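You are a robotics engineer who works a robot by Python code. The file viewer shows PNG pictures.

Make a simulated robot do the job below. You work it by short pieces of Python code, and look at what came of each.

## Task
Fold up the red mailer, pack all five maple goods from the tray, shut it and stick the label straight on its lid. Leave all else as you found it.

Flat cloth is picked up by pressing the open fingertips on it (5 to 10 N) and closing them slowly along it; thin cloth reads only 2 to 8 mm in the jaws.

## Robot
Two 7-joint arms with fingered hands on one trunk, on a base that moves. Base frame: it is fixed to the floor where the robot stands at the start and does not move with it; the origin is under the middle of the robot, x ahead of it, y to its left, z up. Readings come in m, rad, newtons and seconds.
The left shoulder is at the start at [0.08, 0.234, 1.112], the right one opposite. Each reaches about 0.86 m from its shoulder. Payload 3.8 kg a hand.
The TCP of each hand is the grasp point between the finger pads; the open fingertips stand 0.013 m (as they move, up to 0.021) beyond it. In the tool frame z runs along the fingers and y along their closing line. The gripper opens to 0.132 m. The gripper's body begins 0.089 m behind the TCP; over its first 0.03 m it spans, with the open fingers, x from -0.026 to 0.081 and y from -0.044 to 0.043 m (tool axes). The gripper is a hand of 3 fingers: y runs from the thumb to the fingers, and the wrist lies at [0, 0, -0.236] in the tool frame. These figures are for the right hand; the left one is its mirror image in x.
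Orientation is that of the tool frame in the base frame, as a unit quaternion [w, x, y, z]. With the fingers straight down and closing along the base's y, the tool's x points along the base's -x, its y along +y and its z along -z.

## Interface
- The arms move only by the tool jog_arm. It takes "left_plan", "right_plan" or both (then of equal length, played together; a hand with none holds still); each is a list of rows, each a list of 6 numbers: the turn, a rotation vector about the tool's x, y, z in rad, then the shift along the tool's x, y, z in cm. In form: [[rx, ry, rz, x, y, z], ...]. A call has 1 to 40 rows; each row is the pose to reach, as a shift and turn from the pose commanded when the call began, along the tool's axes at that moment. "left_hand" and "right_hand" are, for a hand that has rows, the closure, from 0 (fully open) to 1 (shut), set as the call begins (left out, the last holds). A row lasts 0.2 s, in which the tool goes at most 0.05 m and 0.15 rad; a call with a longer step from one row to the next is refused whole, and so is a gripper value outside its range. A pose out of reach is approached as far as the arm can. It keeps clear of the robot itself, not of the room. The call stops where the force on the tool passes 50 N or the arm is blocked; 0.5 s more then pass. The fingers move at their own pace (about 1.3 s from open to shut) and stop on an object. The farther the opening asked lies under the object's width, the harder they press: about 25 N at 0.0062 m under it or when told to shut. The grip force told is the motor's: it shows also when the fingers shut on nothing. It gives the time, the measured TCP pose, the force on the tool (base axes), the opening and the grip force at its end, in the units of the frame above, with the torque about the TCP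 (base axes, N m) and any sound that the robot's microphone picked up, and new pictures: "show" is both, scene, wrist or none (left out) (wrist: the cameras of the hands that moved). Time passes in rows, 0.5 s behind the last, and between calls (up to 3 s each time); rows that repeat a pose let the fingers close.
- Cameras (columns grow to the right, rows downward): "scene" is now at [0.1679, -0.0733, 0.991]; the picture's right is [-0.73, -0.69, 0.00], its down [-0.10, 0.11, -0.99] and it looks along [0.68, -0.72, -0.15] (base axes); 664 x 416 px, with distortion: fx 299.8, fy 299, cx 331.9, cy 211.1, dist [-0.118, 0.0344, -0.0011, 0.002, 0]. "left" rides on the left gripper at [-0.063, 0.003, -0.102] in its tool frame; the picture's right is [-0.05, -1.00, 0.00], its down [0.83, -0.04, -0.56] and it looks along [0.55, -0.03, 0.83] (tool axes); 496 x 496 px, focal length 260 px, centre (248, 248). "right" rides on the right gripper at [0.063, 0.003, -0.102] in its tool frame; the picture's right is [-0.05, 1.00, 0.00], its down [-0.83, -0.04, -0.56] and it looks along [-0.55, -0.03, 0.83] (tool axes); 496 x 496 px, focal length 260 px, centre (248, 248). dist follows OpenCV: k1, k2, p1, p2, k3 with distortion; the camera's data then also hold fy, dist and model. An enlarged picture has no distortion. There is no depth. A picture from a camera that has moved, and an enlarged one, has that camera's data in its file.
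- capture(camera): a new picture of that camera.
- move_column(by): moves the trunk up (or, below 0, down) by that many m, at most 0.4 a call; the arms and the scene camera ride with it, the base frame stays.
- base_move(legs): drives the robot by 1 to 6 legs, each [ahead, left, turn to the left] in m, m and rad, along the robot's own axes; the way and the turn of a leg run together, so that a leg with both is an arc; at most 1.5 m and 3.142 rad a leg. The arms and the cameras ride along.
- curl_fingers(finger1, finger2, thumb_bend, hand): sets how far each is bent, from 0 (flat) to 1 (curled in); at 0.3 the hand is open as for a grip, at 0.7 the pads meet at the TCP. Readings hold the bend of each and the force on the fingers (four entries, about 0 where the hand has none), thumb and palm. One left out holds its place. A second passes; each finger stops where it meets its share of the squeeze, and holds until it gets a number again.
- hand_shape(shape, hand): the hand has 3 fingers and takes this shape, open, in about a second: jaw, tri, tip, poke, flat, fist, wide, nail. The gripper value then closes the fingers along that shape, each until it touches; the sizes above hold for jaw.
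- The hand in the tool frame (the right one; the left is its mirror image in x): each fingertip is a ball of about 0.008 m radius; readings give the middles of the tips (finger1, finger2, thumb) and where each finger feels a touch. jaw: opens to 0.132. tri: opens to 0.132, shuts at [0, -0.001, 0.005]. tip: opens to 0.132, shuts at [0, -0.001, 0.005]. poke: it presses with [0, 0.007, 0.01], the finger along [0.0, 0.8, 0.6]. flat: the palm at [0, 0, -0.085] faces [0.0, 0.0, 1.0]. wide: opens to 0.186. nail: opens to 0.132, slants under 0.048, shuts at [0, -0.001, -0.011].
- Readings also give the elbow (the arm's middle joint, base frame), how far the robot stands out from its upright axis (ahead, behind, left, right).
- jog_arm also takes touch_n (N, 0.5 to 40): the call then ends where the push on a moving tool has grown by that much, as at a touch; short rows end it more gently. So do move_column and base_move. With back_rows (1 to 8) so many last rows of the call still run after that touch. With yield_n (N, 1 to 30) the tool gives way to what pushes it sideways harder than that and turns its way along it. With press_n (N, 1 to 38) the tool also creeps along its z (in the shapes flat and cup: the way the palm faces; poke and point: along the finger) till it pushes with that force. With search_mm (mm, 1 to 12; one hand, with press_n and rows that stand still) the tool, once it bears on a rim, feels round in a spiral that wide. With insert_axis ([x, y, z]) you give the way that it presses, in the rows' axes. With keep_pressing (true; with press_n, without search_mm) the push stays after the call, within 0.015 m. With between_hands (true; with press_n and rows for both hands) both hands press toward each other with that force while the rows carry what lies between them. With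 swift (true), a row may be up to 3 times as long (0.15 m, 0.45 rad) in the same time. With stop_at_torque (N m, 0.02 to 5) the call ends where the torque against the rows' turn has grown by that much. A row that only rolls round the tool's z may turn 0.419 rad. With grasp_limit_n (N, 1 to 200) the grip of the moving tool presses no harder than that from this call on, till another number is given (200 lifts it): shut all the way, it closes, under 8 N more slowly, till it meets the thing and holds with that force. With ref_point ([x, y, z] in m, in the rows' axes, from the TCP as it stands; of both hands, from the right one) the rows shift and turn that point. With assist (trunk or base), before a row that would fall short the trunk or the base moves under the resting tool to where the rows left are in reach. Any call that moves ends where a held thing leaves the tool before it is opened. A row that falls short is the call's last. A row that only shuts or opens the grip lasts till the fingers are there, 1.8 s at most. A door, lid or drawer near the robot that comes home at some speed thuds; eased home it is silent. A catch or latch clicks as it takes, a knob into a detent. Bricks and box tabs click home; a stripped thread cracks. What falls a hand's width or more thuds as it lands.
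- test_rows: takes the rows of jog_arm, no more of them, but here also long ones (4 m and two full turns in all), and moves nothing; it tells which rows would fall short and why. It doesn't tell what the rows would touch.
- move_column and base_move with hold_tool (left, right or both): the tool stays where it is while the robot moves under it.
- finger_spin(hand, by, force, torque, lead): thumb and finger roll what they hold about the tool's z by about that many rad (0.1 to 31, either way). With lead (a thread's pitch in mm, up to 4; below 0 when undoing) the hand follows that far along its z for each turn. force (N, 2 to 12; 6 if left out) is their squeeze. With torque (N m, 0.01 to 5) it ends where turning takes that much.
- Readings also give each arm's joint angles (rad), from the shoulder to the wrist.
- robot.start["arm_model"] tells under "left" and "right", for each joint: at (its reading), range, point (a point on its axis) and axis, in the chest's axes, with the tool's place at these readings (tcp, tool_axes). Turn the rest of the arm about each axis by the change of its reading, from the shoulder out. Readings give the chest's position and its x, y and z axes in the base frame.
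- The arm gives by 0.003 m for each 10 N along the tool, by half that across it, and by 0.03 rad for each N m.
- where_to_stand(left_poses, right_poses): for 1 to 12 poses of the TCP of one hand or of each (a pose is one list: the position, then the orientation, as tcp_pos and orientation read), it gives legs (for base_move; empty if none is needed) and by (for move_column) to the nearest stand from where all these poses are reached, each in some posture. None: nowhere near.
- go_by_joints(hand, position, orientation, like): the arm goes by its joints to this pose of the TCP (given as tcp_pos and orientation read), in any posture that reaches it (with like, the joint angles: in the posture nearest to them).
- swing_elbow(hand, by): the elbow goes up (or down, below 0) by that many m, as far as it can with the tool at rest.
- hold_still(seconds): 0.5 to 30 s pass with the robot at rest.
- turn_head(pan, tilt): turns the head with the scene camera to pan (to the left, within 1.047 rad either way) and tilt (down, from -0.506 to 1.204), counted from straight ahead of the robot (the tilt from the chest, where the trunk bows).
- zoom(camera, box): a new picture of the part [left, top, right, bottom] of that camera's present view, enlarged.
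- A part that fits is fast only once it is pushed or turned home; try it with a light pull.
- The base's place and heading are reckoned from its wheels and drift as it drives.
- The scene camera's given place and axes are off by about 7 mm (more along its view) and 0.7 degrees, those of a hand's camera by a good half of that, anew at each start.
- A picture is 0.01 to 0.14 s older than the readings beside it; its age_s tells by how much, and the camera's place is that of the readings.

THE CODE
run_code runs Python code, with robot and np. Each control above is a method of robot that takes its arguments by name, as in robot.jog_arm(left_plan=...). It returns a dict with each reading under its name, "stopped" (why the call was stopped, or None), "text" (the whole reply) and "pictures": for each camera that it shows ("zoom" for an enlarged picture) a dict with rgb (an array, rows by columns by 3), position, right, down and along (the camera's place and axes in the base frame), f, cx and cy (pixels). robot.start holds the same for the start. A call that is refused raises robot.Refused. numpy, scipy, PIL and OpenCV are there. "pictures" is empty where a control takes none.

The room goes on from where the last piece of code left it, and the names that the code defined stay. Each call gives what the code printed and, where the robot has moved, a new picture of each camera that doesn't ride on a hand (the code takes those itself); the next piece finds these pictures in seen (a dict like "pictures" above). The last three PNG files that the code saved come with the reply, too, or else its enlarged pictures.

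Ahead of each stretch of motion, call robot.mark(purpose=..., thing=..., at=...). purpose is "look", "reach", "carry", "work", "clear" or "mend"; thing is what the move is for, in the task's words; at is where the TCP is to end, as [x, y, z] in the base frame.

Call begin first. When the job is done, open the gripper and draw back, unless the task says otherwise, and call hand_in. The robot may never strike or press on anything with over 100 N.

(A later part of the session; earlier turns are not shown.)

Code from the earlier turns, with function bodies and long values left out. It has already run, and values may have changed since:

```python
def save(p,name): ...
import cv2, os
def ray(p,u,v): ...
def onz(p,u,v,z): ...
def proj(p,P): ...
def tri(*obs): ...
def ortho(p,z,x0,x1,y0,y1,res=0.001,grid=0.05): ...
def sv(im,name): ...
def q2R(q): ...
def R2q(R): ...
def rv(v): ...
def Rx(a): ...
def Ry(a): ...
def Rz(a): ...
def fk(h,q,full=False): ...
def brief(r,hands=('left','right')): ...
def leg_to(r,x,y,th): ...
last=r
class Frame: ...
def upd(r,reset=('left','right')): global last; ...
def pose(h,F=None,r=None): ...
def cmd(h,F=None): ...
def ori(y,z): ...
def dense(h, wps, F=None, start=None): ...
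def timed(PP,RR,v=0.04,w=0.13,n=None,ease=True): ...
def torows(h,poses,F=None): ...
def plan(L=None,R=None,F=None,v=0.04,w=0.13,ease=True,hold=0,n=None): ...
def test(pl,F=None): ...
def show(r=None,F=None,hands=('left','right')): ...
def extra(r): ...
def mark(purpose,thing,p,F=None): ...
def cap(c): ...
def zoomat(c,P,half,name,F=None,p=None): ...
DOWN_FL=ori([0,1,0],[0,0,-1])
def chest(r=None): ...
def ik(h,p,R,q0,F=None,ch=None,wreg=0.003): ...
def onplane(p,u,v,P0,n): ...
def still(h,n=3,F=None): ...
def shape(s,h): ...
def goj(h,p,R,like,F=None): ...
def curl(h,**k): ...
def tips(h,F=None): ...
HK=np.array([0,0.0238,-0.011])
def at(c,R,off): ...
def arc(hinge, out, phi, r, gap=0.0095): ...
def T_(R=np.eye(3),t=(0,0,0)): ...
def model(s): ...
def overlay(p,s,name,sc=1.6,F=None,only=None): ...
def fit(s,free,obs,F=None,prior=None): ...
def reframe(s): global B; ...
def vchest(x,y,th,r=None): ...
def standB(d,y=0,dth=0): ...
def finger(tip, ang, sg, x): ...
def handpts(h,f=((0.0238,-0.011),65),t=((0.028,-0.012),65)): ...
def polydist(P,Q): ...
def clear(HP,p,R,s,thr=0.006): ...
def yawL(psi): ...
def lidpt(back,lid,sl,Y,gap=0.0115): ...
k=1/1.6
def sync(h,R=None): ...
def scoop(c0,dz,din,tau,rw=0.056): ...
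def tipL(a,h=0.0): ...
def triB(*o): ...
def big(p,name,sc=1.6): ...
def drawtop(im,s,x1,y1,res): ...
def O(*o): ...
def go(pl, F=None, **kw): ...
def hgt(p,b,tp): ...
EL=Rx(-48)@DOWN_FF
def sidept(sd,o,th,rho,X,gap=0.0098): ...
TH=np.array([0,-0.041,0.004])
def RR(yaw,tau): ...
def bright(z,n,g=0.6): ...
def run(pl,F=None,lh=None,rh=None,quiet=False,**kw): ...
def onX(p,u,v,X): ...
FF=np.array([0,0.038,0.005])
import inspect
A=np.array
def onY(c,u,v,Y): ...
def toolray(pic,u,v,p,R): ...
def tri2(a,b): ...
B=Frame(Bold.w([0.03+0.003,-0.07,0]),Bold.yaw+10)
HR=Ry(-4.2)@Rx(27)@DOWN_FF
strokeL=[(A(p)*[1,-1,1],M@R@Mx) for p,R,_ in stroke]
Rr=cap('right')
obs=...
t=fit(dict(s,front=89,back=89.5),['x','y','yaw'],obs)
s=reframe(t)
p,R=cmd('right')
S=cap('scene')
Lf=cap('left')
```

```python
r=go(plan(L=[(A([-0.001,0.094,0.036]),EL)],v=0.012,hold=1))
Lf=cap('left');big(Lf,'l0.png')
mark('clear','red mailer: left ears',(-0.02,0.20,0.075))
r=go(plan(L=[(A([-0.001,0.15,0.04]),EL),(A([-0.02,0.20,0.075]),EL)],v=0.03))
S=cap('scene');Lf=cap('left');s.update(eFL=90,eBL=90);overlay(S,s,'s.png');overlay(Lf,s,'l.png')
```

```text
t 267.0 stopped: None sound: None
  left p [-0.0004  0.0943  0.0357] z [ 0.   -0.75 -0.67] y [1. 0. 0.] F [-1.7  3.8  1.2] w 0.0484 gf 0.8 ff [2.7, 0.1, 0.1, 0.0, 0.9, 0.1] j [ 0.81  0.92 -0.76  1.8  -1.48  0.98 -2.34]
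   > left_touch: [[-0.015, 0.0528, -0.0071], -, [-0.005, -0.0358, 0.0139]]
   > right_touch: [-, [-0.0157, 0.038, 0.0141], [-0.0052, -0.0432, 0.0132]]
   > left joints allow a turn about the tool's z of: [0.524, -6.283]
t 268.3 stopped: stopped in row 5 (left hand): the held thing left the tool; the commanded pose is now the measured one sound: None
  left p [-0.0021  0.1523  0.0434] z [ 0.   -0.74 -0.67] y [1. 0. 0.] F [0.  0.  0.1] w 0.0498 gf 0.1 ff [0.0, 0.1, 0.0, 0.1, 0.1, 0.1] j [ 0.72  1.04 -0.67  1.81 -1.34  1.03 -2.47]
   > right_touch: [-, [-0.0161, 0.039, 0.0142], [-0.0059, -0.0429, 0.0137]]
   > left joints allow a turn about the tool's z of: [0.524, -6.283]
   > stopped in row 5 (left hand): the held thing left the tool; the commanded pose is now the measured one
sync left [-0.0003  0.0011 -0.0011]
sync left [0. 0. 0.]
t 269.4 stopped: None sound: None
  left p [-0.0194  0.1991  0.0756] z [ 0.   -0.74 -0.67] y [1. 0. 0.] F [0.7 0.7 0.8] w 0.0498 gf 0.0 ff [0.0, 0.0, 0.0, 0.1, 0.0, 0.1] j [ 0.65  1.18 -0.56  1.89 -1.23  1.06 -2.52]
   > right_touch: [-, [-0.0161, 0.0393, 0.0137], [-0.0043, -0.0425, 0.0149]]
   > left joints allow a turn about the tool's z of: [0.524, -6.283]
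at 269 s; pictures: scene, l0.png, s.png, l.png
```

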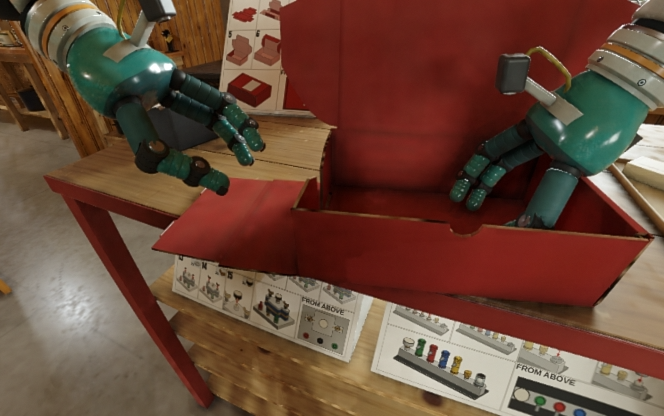

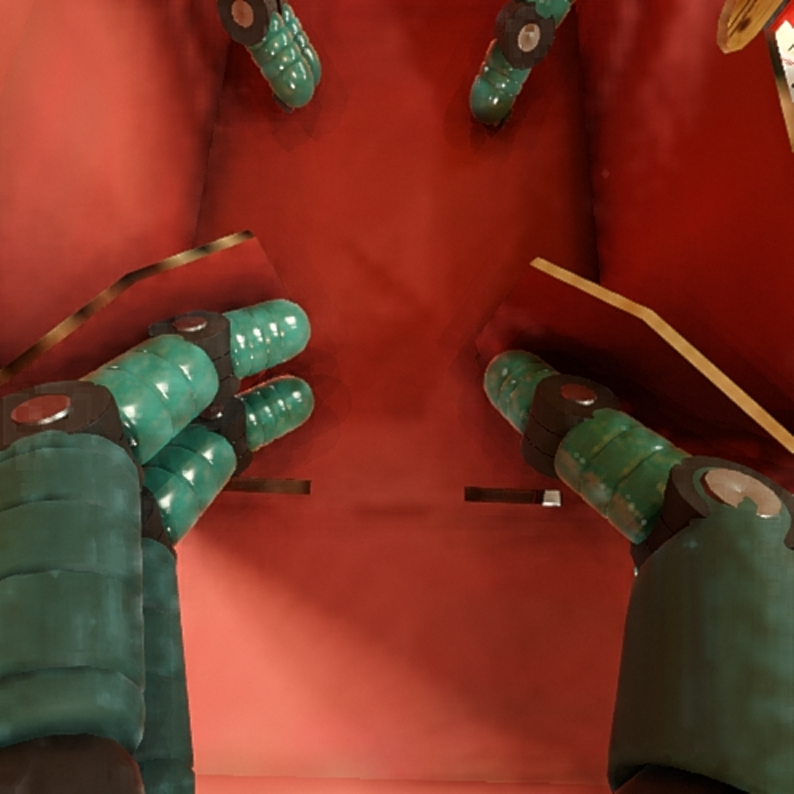

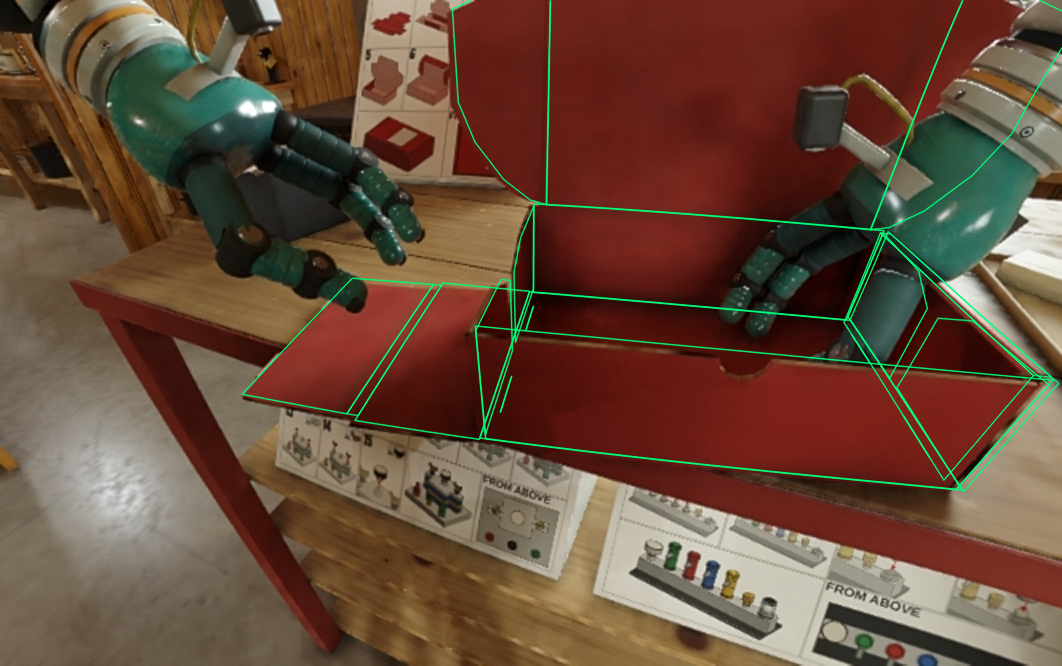

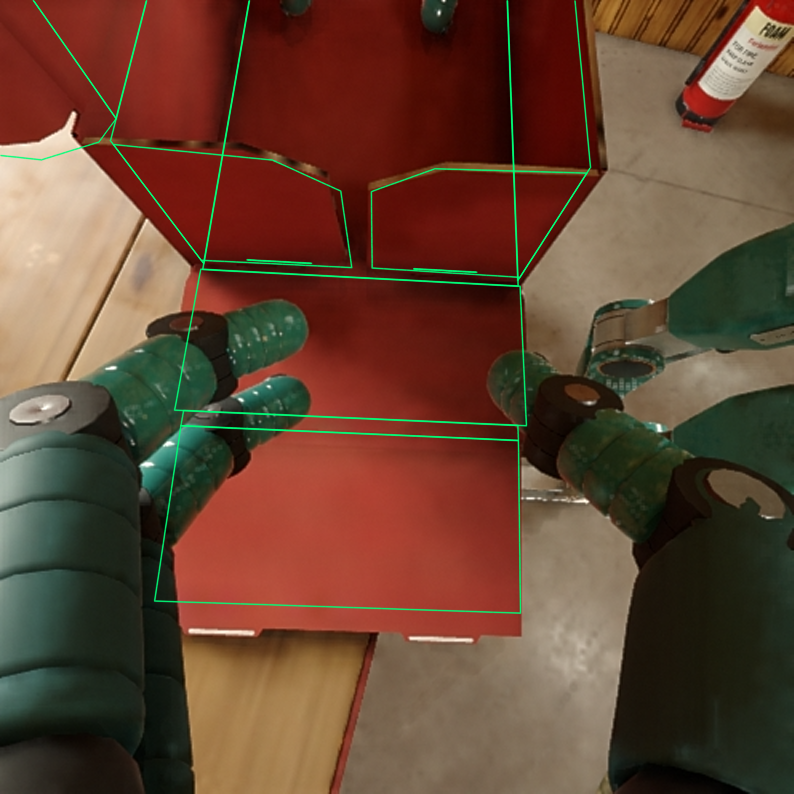

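```python
print(TH,FF,HK); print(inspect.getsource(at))
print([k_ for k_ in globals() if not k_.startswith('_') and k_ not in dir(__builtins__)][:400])
print([onz(B.cam(Lf),u*k,v*k,0).round(3) for u,v in [(378,632),(340,790)]],[onz(B.cam(Lf),u*k,v*k,0.003).round(3) for u,v in [(521,636)]])
print([onz(B.cam(S),u*k,v*k,0).round(3) for u,v in [(70,283),(270,350),(610,458),(1060,560)]])
```

```text
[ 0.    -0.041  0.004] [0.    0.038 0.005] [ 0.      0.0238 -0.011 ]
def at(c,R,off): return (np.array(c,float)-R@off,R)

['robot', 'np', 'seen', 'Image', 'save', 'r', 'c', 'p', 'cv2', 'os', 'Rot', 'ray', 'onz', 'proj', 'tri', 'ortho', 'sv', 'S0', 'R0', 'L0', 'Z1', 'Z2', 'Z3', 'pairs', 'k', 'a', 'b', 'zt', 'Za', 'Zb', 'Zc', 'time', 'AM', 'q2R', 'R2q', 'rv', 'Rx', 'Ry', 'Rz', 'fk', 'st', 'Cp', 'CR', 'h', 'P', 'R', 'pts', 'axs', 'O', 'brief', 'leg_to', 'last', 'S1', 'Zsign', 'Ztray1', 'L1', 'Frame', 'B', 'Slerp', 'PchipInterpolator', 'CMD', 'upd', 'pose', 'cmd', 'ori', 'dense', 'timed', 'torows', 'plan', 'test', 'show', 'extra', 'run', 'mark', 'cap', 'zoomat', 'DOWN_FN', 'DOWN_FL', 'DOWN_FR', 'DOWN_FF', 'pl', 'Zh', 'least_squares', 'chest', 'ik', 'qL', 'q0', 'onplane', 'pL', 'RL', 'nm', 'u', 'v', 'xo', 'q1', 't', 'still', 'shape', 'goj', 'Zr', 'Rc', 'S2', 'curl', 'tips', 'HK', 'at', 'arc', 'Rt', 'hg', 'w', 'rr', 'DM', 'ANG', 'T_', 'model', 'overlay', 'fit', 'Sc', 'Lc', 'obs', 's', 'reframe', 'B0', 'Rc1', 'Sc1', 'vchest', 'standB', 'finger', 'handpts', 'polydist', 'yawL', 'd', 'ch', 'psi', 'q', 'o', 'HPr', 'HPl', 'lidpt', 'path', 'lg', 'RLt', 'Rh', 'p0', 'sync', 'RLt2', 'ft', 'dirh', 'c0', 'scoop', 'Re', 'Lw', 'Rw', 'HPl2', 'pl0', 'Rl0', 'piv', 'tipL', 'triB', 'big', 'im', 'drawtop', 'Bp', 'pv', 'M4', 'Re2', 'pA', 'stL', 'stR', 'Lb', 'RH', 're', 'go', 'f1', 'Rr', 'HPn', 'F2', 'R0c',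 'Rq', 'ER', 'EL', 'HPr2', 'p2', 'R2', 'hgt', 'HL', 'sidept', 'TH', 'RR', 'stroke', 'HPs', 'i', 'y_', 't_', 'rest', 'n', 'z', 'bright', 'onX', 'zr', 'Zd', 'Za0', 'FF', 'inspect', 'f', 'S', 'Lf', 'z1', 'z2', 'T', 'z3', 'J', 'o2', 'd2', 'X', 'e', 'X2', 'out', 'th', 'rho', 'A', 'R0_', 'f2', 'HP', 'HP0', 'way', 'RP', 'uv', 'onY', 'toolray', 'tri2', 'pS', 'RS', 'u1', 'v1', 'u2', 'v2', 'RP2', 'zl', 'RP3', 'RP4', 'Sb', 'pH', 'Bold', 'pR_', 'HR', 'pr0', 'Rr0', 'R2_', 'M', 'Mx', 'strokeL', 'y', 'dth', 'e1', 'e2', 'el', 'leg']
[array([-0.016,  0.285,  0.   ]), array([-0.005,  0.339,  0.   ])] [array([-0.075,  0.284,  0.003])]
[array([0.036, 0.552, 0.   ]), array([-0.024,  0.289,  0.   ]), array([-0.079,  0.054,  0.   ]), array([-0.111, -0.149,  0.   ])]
at 269 s; pictures: none, as the robot has not moved
```

```python
def RLt_(tau): return Rx(-tau)@DOWN_FL
W1=[at(c+A([0,0.003,0]),R,TH) for c,R in strokeL[:9]]
ST=[None,None,None,None,(8,8),(22,20),(40,30),(60,36),(80,40)]
HPs=handpts('left',((0.041,0.005),48),((0.041,0.004),48))
def st_(o,th): return dict(s,oL=o,aL=th/2,bL=th/2)
plA=plan(L=W1[:4],v=0.03)
for p,R in plA['left']: print(p.round(3),clear(HPs,p,R,st_(1,0),0.012))
for (p,R),x in zip(W1[4:],ST[4:]): print(x,p.round(3),clear(HPs,p,R,st_(*x),0.008))
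TH2=A([0,-0.029,0.004]); HP2=handpts('left',((0.029,0.005),56),((0.029,0.004),56))
W2=[]
for (o,th,rho,tau,X) in ((90,55,0.04,36,-0.052),(90,80,0.038,26,-0.045),(90,110,0.039,12,-0.04),(90,135,0.046,0,-0.036),(90,146,0.055,0,-0.035)):
    w=at(sidept('L',o,th,rho,X),RLt_(tau),TH2); W2.append(w); print((o,th),w[0].round(4),(w[0]+w[1]@A([0,0.029,0.005])).round(4),clear(HP2,*w,st_(o,th),0.006))
test(plan(L=W1+W2,v=0.035))
```

```text
[-0.022  0.209  0.075] 
[-0.027  0.226  0.074] 
[-0.032  0.242  0.073] 
[-0.038  0.257  0.071] 
[-0.043  0.271  0.069] 
[-0.048  0.283  0.067] 
[-0.054  0.293  0.064] 
[-0.06   0.301  0.061] 
[-0.065  0.307  0.057] 
[-0.072  0.311  0.054] 
[-0.08   0.315  0.049] f21-table:7 f2tip-table:8
[-0.089  0.319  0.044] f11-table:7 f1tip-table:8 f21-table:-0 f2tip-table:1
[-0.097  0.322  0.037] f11-table:-3 f1tip-table:-2 f21-table:-9 f2tip-table:-8
[-0.104  0.325  0.028] f10-table:11 f11-table:-14 f1tip-table:-13 f20-table:6 f21-table:-18 f2tip-table:-17
[-0.11   0.326  0.017] f10-table:-2 f11-table:-27 f1tip-table:-26 f20-table:-5 f21-table:-29 f2tip-table:-28
[-0.113  0.327  0.004] f10-table:-17 f11-table:-41 f1tip-table:-40 f20-table:-18 f21-table:-42 f2tip-table:-41
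[-0.111  0.326 -0.019] f10-table:-41 f11-table:-65 f1tip-table:-64 f20-table:-41 f21-table:-65 f2tip-table:-64 thtip-table:2 body-table:11
[-0.102  0.32  -0.045] f10-table:-70 f11-table:-93 f1tip-table:-92 f20-table:-70 f21-table:-93 f2tip-table:-92 th1-table:-5 thtip-table:-24 body-table:-19 cam-table:3
[-0.086  0.301 -0.055] th1-bL:2 thtip-bL:3 f10-table:-82 f11-table:-104 f1tip-table:-103 f20-table:-82 f21-table:-104 f2tip-table:-103 th0-table:4 th1-table:-15 thtip-table:-33 body-table:-32 box-table:1 wrist-table:8 cam-table:-9
[-0.078  0.289 -0.056] th0-bL:8 th1-bL:-5 thtip-bL:3 f10-table:-83 f11-table:-105 f1tip-table:-104 f20-table:-83 f21-table:-105 f2tip-table:-104 th0-table:3 th1-table:-16 thtip-table:-34 body-table:-33 box-table:-0 wrist-table:6 cam-table:-11
(8, 8) [-0.077  0.283 -0.025] th0-bL:7 th1-bL:-8 thtip-bL:-2 f10-table:-52 f11-table:-74 f1tip-table:-73 f20-table:-52 f21-table:-74 f2tip-table:-73 thtip-table:-3 body-table:-2
(22, 20) [-0.076  0.273  0.022] th1-bL:-3 thtip-bL:-2 f10-table:-3 f11-table:-26 f1tip-table:-25 f20-table:-3 f21-table:-26 f2tip-table:-25
(40, 30) [-0.074  0.242  0.068] th1-bL:-1 thtip-bL:0
(60, 36) [-0.071  0.199  0.095] th1-bL:4 thtip-bL:4
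(80, 40) [-0.066  0.157  0.108] th1-bL:8 thtip-bL:4
(90, 55) [-0.052   0.1194  0.0966] [-0.052   0.1399  0.0755] thtip-bL:0
(90, 80) [-0.045   0.1117  0.0858] [-0.045   0.1355  0.0686] f1tip-oL:4 f2tip-oL:4 f1tip-aL:5 f2tip-aL:5 thtip-bL:0
(90, 110) [-0.04    0.1076  0.0711] [-0.04    0.1349  0.0602] f1tip-oL:3 f2tip-oL:3 thtip-bL:0
(90, 135) [-0.036   0.1072  0.0545] [-0.036   0.1362  0.0495] f1tip-oL:4 f2tip-oL:4 thtip-bL:0
(90, 146) [-0.035   0.1076  0.0394] [-0.035   0.1366  0.0344] f1tip-oL:5 f2tip-oL:5 thtip-bL:1
33 rows: every row is in reach
left fingertips at the last pose, as now bent (base frame): [[0.473, -0.486, 0.895], [0.449, -0.489, 0.895], [0.471, -0.554, 0.897]]
at 269 s; pictures: scene
```

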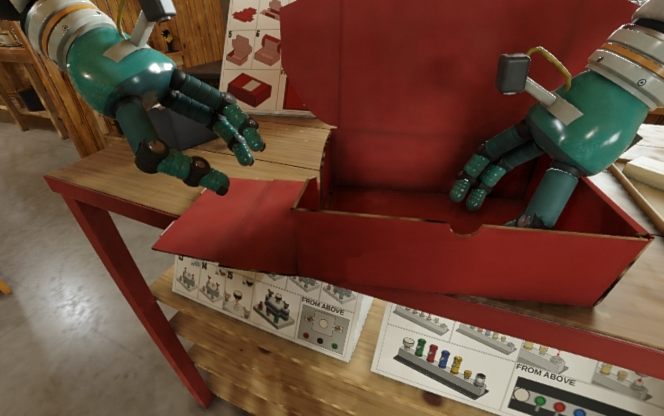

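```python
mark('reach','red mailer: left side flap',W1[3][0])
r=go(plan(L=W1[:4],v=0.04),lh=0.65)
mark('work','red mailer: left side wall',W1[8][0])
r=go(plan(L=W1[4:6],v=0.02))
S=cap('scene');overlay(S,st_(22,20),'s.png',only=['oL','aL','bL','base'])
```

```text
t 273.7 stopped: None sound: None
  left p [-0.0782  0.2906 -0.0564] z [ 0.4  -0.69 -0.6 ] y [-0.3   0.52 -0.8 ] F [-0.3  1.4 -0.4] w 0.0639 gf 0.1 ff [0.0, 0.0, 0.0, 0.1, 0.6, 0.0] j [ 0.21  1.46 -0.84  2.04 -0.85  0.18 -1.37]
   > left_touch: [-, -, [0.002, -0.0626, -0.03]]
   > right_touch: [-, [-0.0165, 0.0398, 0.0149], [-0.0052, -0.0433, 0.0144]]
   > left joints allow a turn about the tool's z of: [2.094, -6.283]
t 275.7 stopped: None sound: None
  left p [-0.0773  0.2731  0.0207] z [ 0.37 -0.7  -0.61] y [-0.29  0.54 -0.79] F [ 0.2 -0.2 -0.9] w 0.0648 gf 0.2 ff [0.0, 0.0, 0.1, 0.1, 0.9, 0.1] j [ 0.48  1.68 -1.01  2.24 -0.89  0.15 -1.12]
   > left_touch: [-, -, [0.0042, -0.0564, -0.0188]]
   > right_touch: [-, [-0.0159, 0.039, 0.0145], [-0.0051, -0.0427, 0.0145]]
   > left joints allow a turn about the tool's z of: [2.269, -6.283]
at 276 s; pictures: scene, s.png
```

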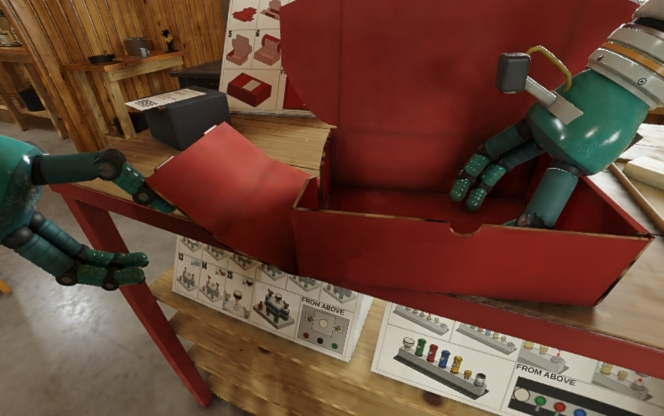

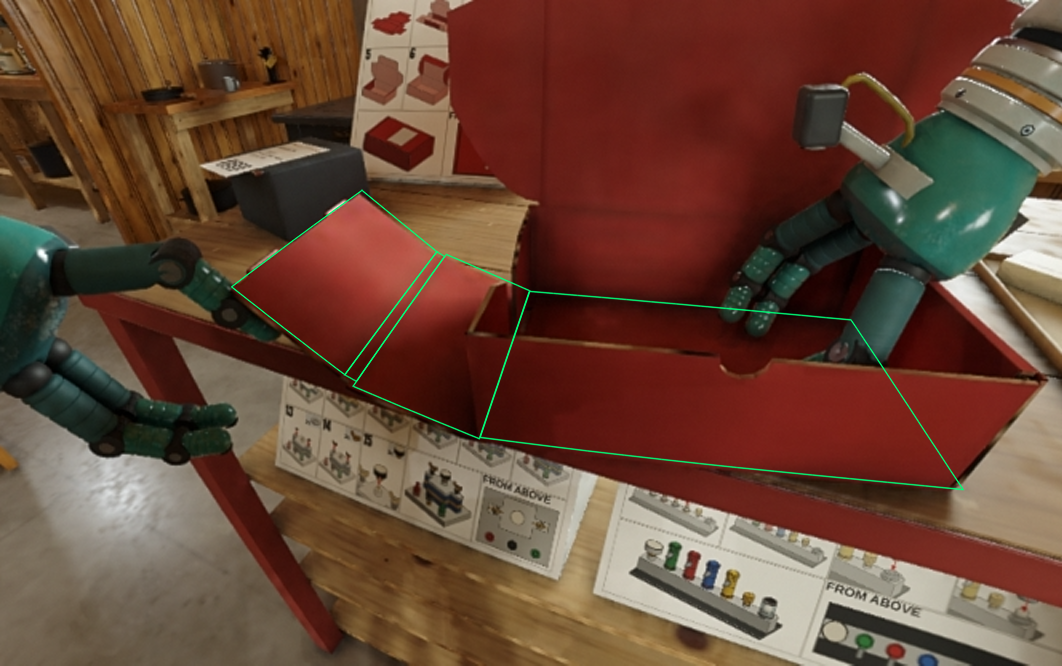

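```python
test(plan(L=W1[6:]+W2,v=0.025))
r=go(plan(L=W1[6:9],v=0.025))
mark('work','red mailer: left inner side panel',W2[2][0])
r=go(plan(L=W2[:3],v=0.014,w=0.08),lh=0.78)
S=cap('scene');overlay(S,st_(90,110),'s.png',only=['oL','aL','bL','base'])
z1=zoomat('scene',np.array([-0.078,0.117,0.07]),40,'z1.png');bright(z1,'z1.png')
Lf=cap('left');big(Lf,'l.png');show()
```

```text
15 rows: every row is in reach
left fingertips at the last pose, as now bent (base frame): [[0.472, -0.479, 0.896], [0.448, -0.482, 0.896], [0.472, -0.561, 0.896]]
t 278.0 stopped: None sound: None
  left p [-0.0662  0.1584  0.109 ] z [ 0.1  -0.55 -0.83] y [-0.15  0.81 -0.56] F [ 0.2  1.6 -0.2] w 0.0647 gf 0.0 ff [0.1, 0.0, 0.1, 0.0, 1.5, 0.1] j [ 1.3   1.42 -1.22  2.28 -1.48  0.81 -0.2 ]
   > left_touch: [-, -, [0.0051, -0.046, 0.0144]]
   > right_touch: [-, [-0.0155, 0.0392, 0.0137], [-0.0048, -0.0416, 0.014]]
   > left joints allow a turn about the tool's z of: [2.793, -3.142]
t 280.5 stopped: None sound: None
  left p [-0.0414  0.1094  0.0725] z [ 0.   -0.21 -0.98] y [-0.01  0.98 -0.21] F [-2.1  3.5  5.3] w 0.0402 gf 3.0 ff [2.6, 3.1, 0.0, 0.1, 2.2, 0.0] j [ 1.53  0.97 -1.38  1.98 -1.54  1.21 -0.17]
   > left_touch: [[-0.0108, 0.0198, 0.0061], [0.0123, 0.0196, 0.0065], [-0.0006, -0.0294, 0.0124]]
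   > right_touch: [-, [-0.0158, 0.039, 0.0141], [-0.0053, -0.0436, 0.0142]]
   > left joints allow a turn about the tool's z of: [2.793, -3.142]
t 280.5 stopped: None sound: None
  left p [-0.0414  0.1094  0.0725] z [ 0.   -0.21 -0.98] y [-0.01  0.98 -0.21] F [-2.1  3.5  5.3] w 0.0402 gf 3.0 ff [2.6, 3.1, 0.0, 0.1, 2.2, 0.0] j [ 1.53  0.97 -1.38  1.98 -1.54  1.21 -0.17]
  right p [ 0.0051 -0.0351  0.0197] z [ 0.06  0.46 -0.89] y [1.   0.   0.07] F [-0.8 -2.6 24.4] w 0.0594 gf 0.2 ff [0.1, 4.3, 0.1, 0.0, 19.6, 0.0] j [ 1.4   0.92 -1.42  1.72 -1.42  0.89 -2.27]
at 280 s; pictures: scene, s.png, z1.png, l.png
```

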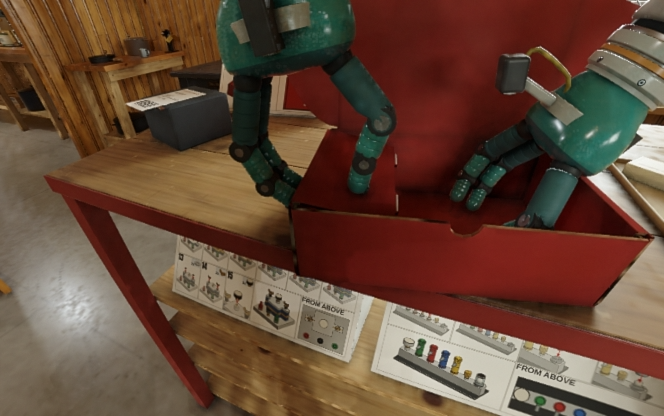

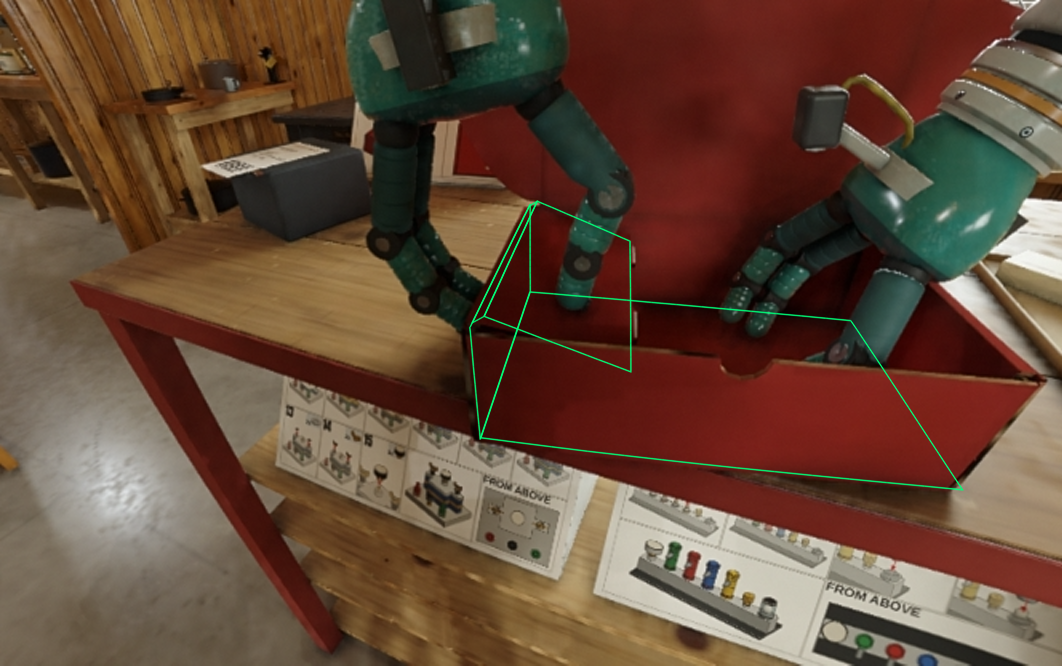

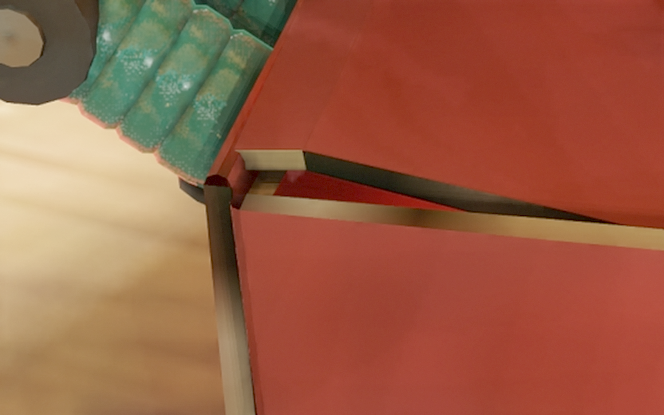

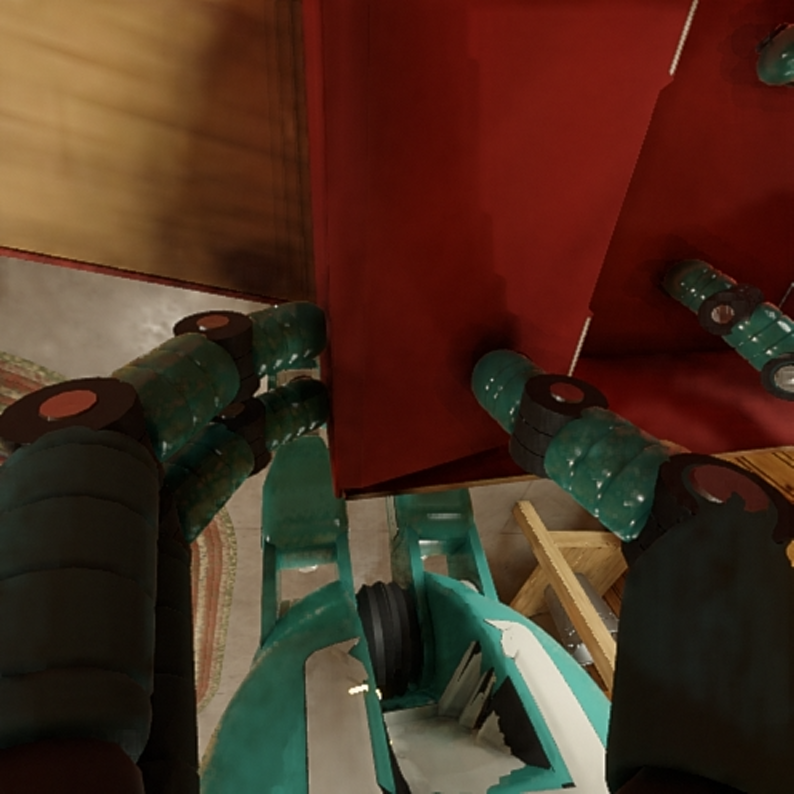

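```python
r=go(plan(L=[(A([-0.036,0.1085,0.0545]),RLt_(0)),(A([-0.035,0.1085,0.040]),RLt_(0))],v=0.01,w=0.08,ease=False))
z1=zoomat('scene',np.array([-0.078,0.117,0.07]),40,'z1.png');bright(z1,'z1.png')
mark('work','red mailer: lock the left tabs',(-0.035,0.1215,0.028))
r=go(plan(L=[(A([-0.035,0.117,0.032]),RLt_(0)),(A([-0.035,0.1215,0.028]),RLt_(0))],v=0.006,ease=False,hold=3),lh=1.0,grasp_limit_n=15)
z2=zoomat('scene',np.array([-0.078,0.117,0.07]),40,'z2.png');bright(z2,'z2.png')
Lf=cap('left');bright(dict(rgb=cv2.resize(Lf['rgb'],None,fx=1.6,fy=1.6,interpolation=cv2.INTER_CUBIC)),'l.png',0.6);show()
```

```text
t 282.0 stopped: None sound: None
  left p [-0.0328  0.1082  0.0426] z [-0. -0. -1.] y [-0.  1. -0.] F [0.4 2.2 4.3] w 0.0407 gf 1.2 ff [1.4, 1.8, 0.1, 0.1, 2.0, 0.1] j [ 1.59  0.81 -1.49  1.86 -1.58  1.33 -0.12]
   > left_touch: [[-0.0121, 0.0202, 0.0057], [0.0113, 0.019, 0.005], [-0.0001, -0.0254, 0.0089]]
   > right_touch: [-, [-0.0158, 0.0393, 0.0139], [-0.0048, -0.0433, 0.0143]]
   > left joints allow a turn about the tool's z of: [2.793, -3.142]
t 283.3 stopped: None sound: None
  left p [-0.0351  0.1182  0.0326] z [ 0.   -0.01 -1.  ] y [ 0.01  1.   -0.01] F [-0.2 -0.4 11.2] w 0.0278 gf 15.0 ff [5.2, 5.5, 0.1, 0.1, 12.7, 0.0] j [ 1.57  0.84 -1.5   1.88 -1.61  1.31 -0.13]
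   > left_touch: [[-0.0113, 0.0103, 0.0038], [0.0106, 0.0103, 0.0032], [-0.0006, -0.0148, 0.0048]]
   > right_touch: [-, [-0.0161, 0.039, 0.0133], [-0.0052, -0.0427, 0.0142]]
   > left joints allow a turn about the tool's z of: [2.793, -3.142]
t 283.3 stopped: None sound: None
  left p [-0.0351  0.1182  0.0326] z [ 0.   -0.01 -1.  ] y [ 0.01  1.   -0.01] F [-0.2 -0.4 11.2] w 0.0278 gf 15.0 ff [5.2, 5.5, 0.1, 0.1, 12.7, 0.0] j [ 1.57  0.84 -1.5   1.88 -1.61  1.31 -0.13]
  right p [ 0.0051 -0.035   0.0197] z [ 0.06  0.46 -0.88] y [1.   0.   0.07] F [ 0.8 -2.4 24.3] w 0.0594 gf 0.0 ff [0.0, 4.0, 0.1, 0.0, 20.3, 0.0] j [ 1.4   0.92 -1.42  1.72 -1.42  0.89 -2.27]
at 283 s; pictures: scene, z1.png, z2.png, l.png
```

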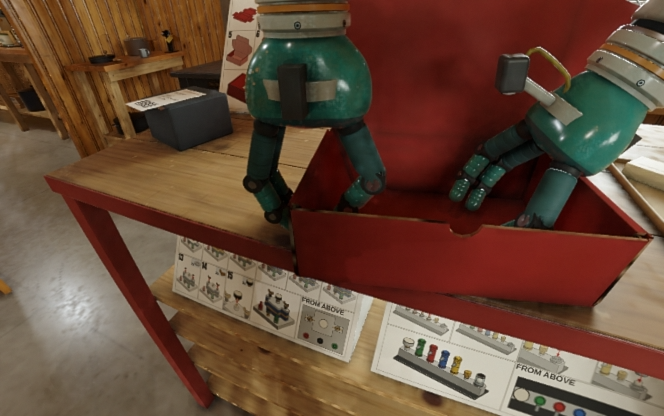

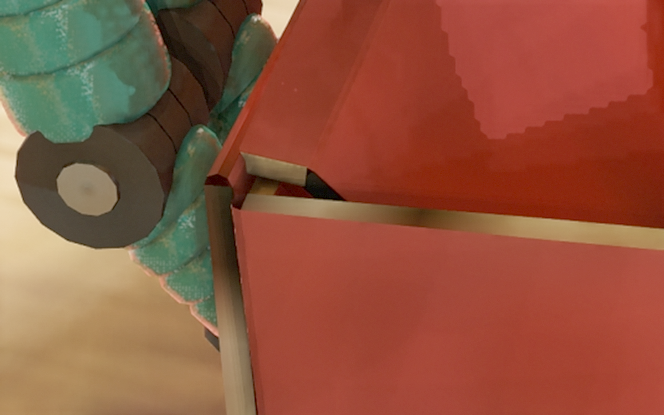

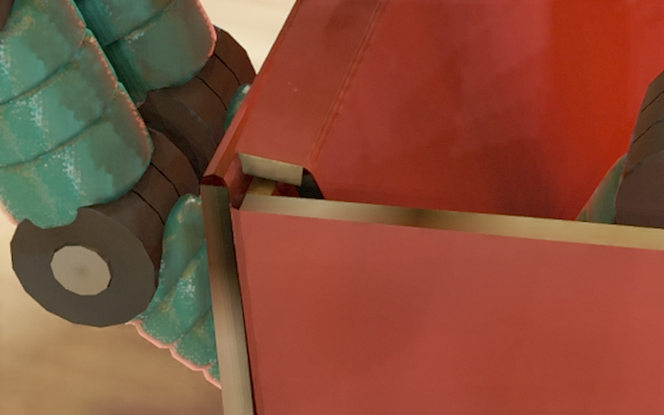

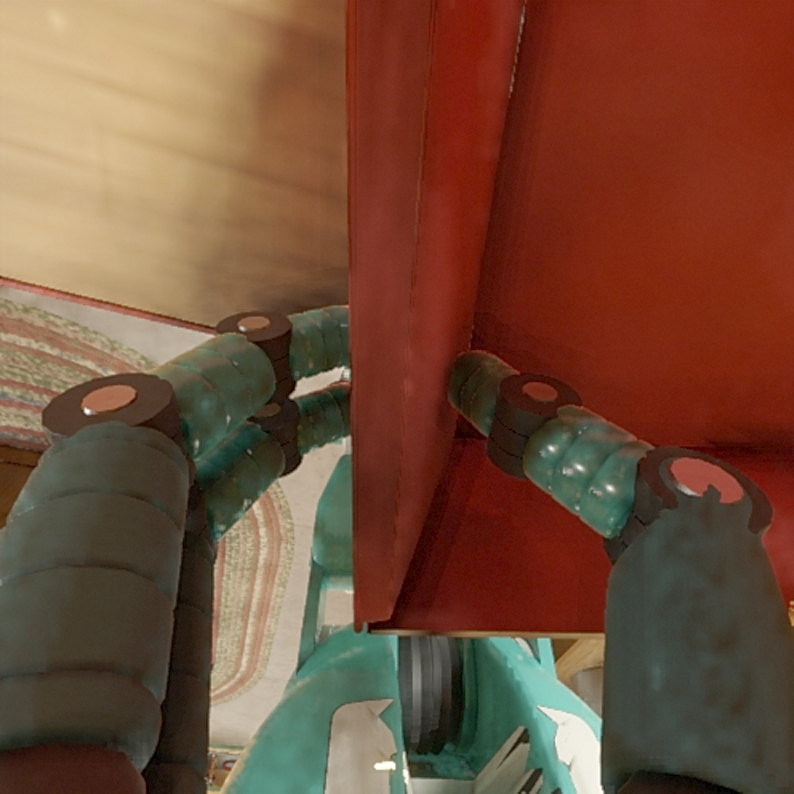

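```python
r=go(plan(L=[(A([-0.035,0.1205,0.0345]),RLt_(4)),(A([-0.035,0.1215,0.0355]),RLt_(10))],v=0.003,w=0.04,ease=False,hold=3),lh=1.0,grasp_limit_n=22)
z2=zoomat('scene',np.array([-0.078,0.117,0.07]),40,'z2.png');bright(z2,'z2.png')
Lf=cap('left');bright(dict(rgb=cv2.resize(Lf['rgb'],None,fx=1.6,fy=1.6,interpolation=cv2.INTER_CUBIC)),'l.png',0.6);show()
z1=zoomat('scene',np.array([0.045,0.112,0.004]),35,'z1.png');bright(z1,'z1.png',0.45)
```

```text
t 285.1 stopped: None sound: None
  left p [-0.0346  0.1224  0.0356] z [ 0.   -0.17 -0.99] y [ 0.    0.99 -0.17] F [0.6 0.3 1.1] w 0.0219 gf 21.5 ff [8.3, 8.7, 0.1, 0.0, 15.1, 0.0] j [ 1.5   0.95 -1.45  1.94 -1.6   1.18 -0.19]
   > left_touch: [[-0.0117, 0.0092, 0.005], [0.0116, 0.0073, 0.0054], [0.0, -0.0141, 0.0044]]
   > right_touch: [-, [-0.0156, 0.038, 0.0154], [-0.0047, -0.0444, 0.0144]]
   > left joints allow a turn about the tool's z of: [2.793, -3.142]
t 285.1 stopped: None sound: None
  left p [-0.0346  0.1224  0.0356] z [ 0.   -0.17 -0.99] y [ 0.    0.99 -0.17] F [0.6 0.3 1.1] w 0.0219 gf 21.5 ff [8.3, 8.7, 0.1, 0.0, 15.1, 0.0] j [ 1.5   0.95 -1.45  1.94 -1.6   1.18 -0.19]
  right p [ 0.0049 -0.034   0.0199] z [ 0.06  0.46 -0.89] y [1.   0.   0.07] F [-0.6 -3.  24.9] w 0.0595 gf 0.0 ff [0.0, 5.4, 0.1, 0.0, 20.5, 0.0] j [ 1.4   0.92 -1.42  1.71 -1.41  0.89 -2.27]
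at 285 s; pictures: scene, z2.png, l.png, z1.png
```

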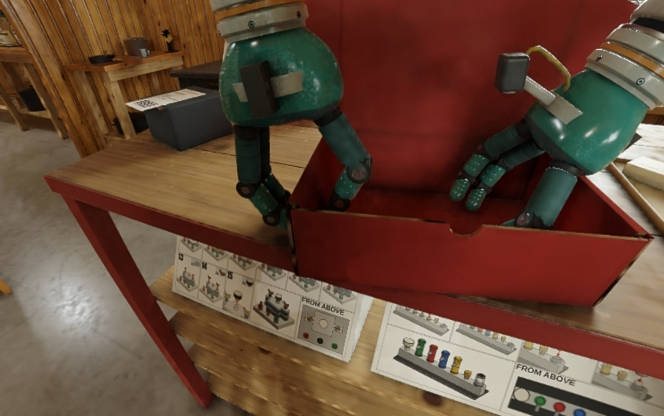

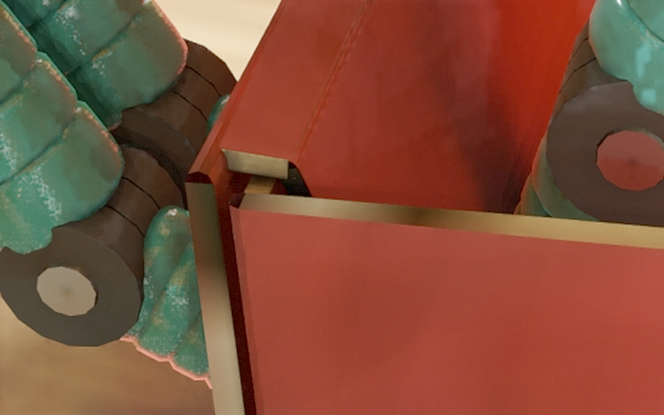

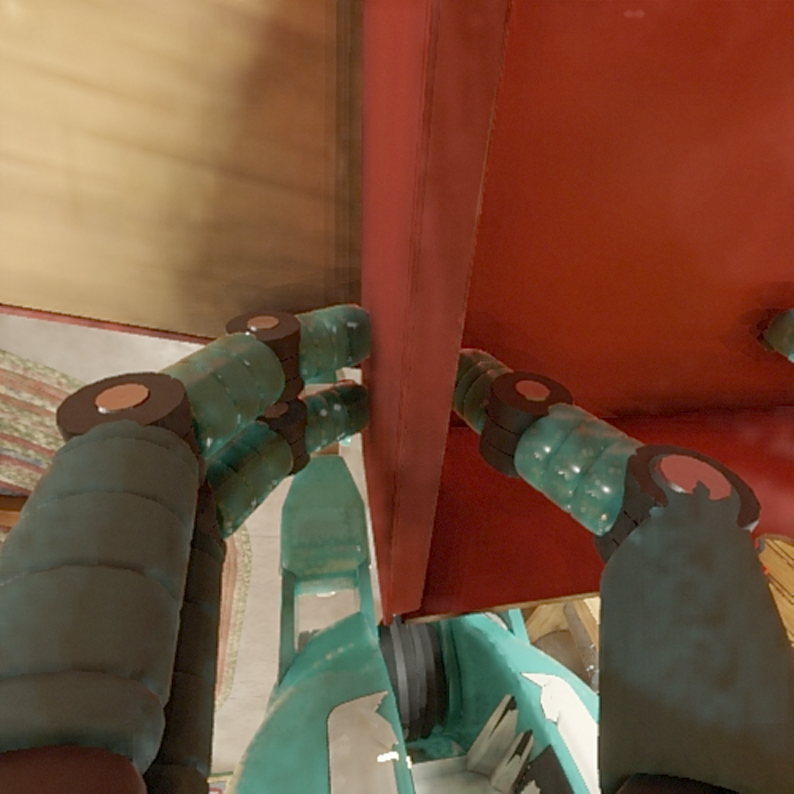

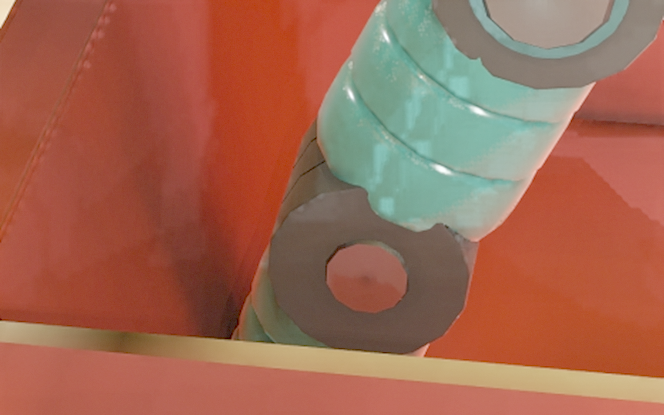

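```python
r=go(plan(L=[(A([-0.035,0.1215,0.0385]),RLt_(18))],v=0.002,w=0.03,ease=False,hold=3),lh=1.0,grasp_limit_n=30)
z2=zoomat('scene',np.array([-0.078,0.117,0.07]),40,'z2.png');bright(z2,'z2.png')
Rr=cap('right');bright(dict(rgb=cv2.resize(Rr['rgb'],None,fx=1.6,fy=1.6,interpolation=cv2.INTER_CUBIC)),'r.png',0.5);show()
S=cap('scene');big(S,'s.png')
```

```text
t 287.0 stopped: None sound: None
  left p [-0.0356  0.1233  0.0359] z [ 0.   -0.3  -0.95] y [ 0.    0.95 -0.3 ] F [ 0.2  4.4 -2.4] w 0.0181 gf 25.8 ff [9.6, 11.5, 0.0, 0.0, 15.4, 0.1] j [ 1.42  1.03 -1.4   1.98 -1.58  1.06 -0.27]
   > left_touch: [[-0.0117, 0.0081, 0.0058], [0.0123, 0.0075, 0.0056], [0.0001, -0.0092, 0.0014]]
   > right_touch: [-, [-0.0157, 0.0385, 0.0143], [-0.0045, -0.043, 0.0128]]
   > left joints allow a turn about the tool's z of: [2.618, -3.142]
t 287.0 stopped: None sound: None
  left p [-0.0356  0.1233  0.0359] z [ 0.   -0.3  -0.95] y [ 0.    0.95 -0.3 ] F [ 0.2  4.4 -2.4] w 0.0181 gf 25.8 ff [9.6, 11.5, 0.0, 0.0, 15.4, 0.1] j [ 1.42  1.03 -1.4   1.98 -1.58  1.06 -0.27]
  right p [ 0.0049 -0.0335  0.0193] z [ 0.06  0.46 -0.89] y [1.   0.   0.07] F [-1.2 -4.  23.1] w 0.0596 gf 0.0 ff [0.0, 6.5, 0.1, 0.0, 16.6, 0.0] j [ 1.4   0.92 -1.42  1.72 -1.42  0.89 -2.26]
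at 288 s; pictures: scene, z2.png, r.png, s.png
```

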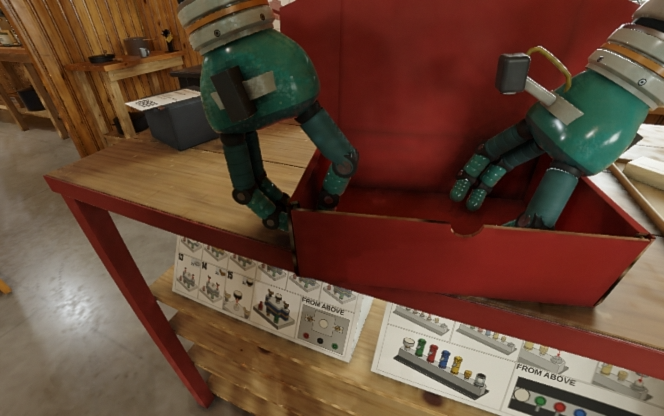

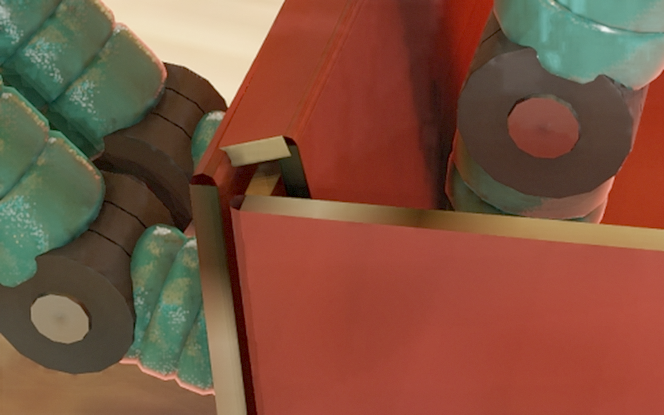

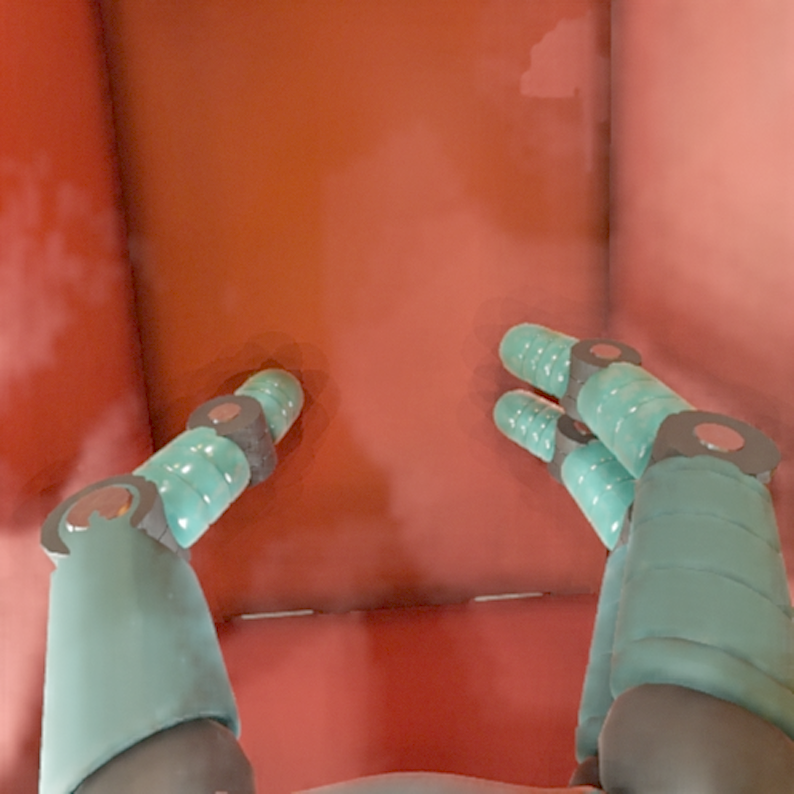

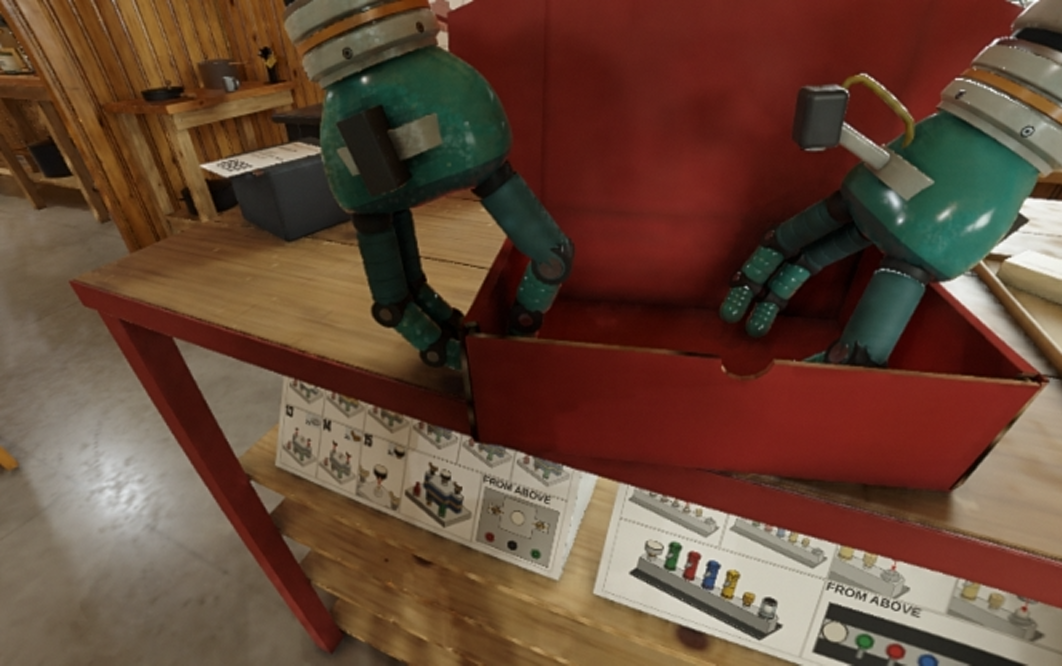

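```python
r=go(plan(L=[(A([-0.035,0.1245,0.038]),RLt_(27))],v=0.002,w=0.035,ease=False,hold=3),lh=1.0,grasp_limit_n=40)
print(last['left_fingertips'])
z2=zoomat('scene',np.array([-0.078,0.117,0.07]),40,'z2.png');bright(z2,'z2.png')
z1=zoomat('scene',np.array([0.045,0.112,0.004]),45,'z1.png');bright(z1,'z1.png',0.45);show()
```

```text
t 289.8 stopped: None sound: None
  left p [-0.0342  0.1262  0.037 ] z [ 0.   -0.44 -0.9 ] y [-0.    0.9  -0.44] F [ 0.1  3.2 -0.9] w 0.0173 gf 24.8 ff [11.0, 11.4, 0.0, 0.0, 19.1, 0.1] j [ 1.32  1.11 -1.35  2.   -1.53  0.92 -0.38]
   > left_touch: [[-0.0112, 0.0063, 0.0089], [0.0119, 0.0071, 0.0092], [-0.0006, -0.0075, -0.0009]]
   > right_touch: [-, [-0.016, 0.0397, 0.0147], [-0.0055, -0.043, 0.0147]]
   > left joints allow a turn about the tool's z of: [2.618, -3.316]
[[-0.0123, 0.0113, 0.003], [0.0119, 0.0107, 0.003], [0.0007, -0.013, 0.0026]]
t 289.8 stopped: None sound: None
  left p [-0.0342  0.1262  0.037 ] z [ 0.   -0.44 -0.9 ] y [-0.    0.9  -0.44] F [ 0.1  3.2 -0.9] w 0.0173 gf 24.8 ff [11.0, 11.4, 0.0, 0.0, 19.1, 0.1] j [ 1.32  1.11 -1.35  2.   -1.53  0.92 -0.38]
  right p [ 0.005  -0.0335  0.0194] z [ 0.06  0.46 -0.89] y [1.   0.   0.07] F [-0.4 -3.1 23.9] w 0.0593 gf 0.1 ff [0.1, 5.1, 0.1, 0.1, 18.6, 0.0] j [ 1.4   0.92 -1.42  1.72 -1.42  0.89 -2.27]
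at 290 s; pictures: scene, z2.png, z1.png
```

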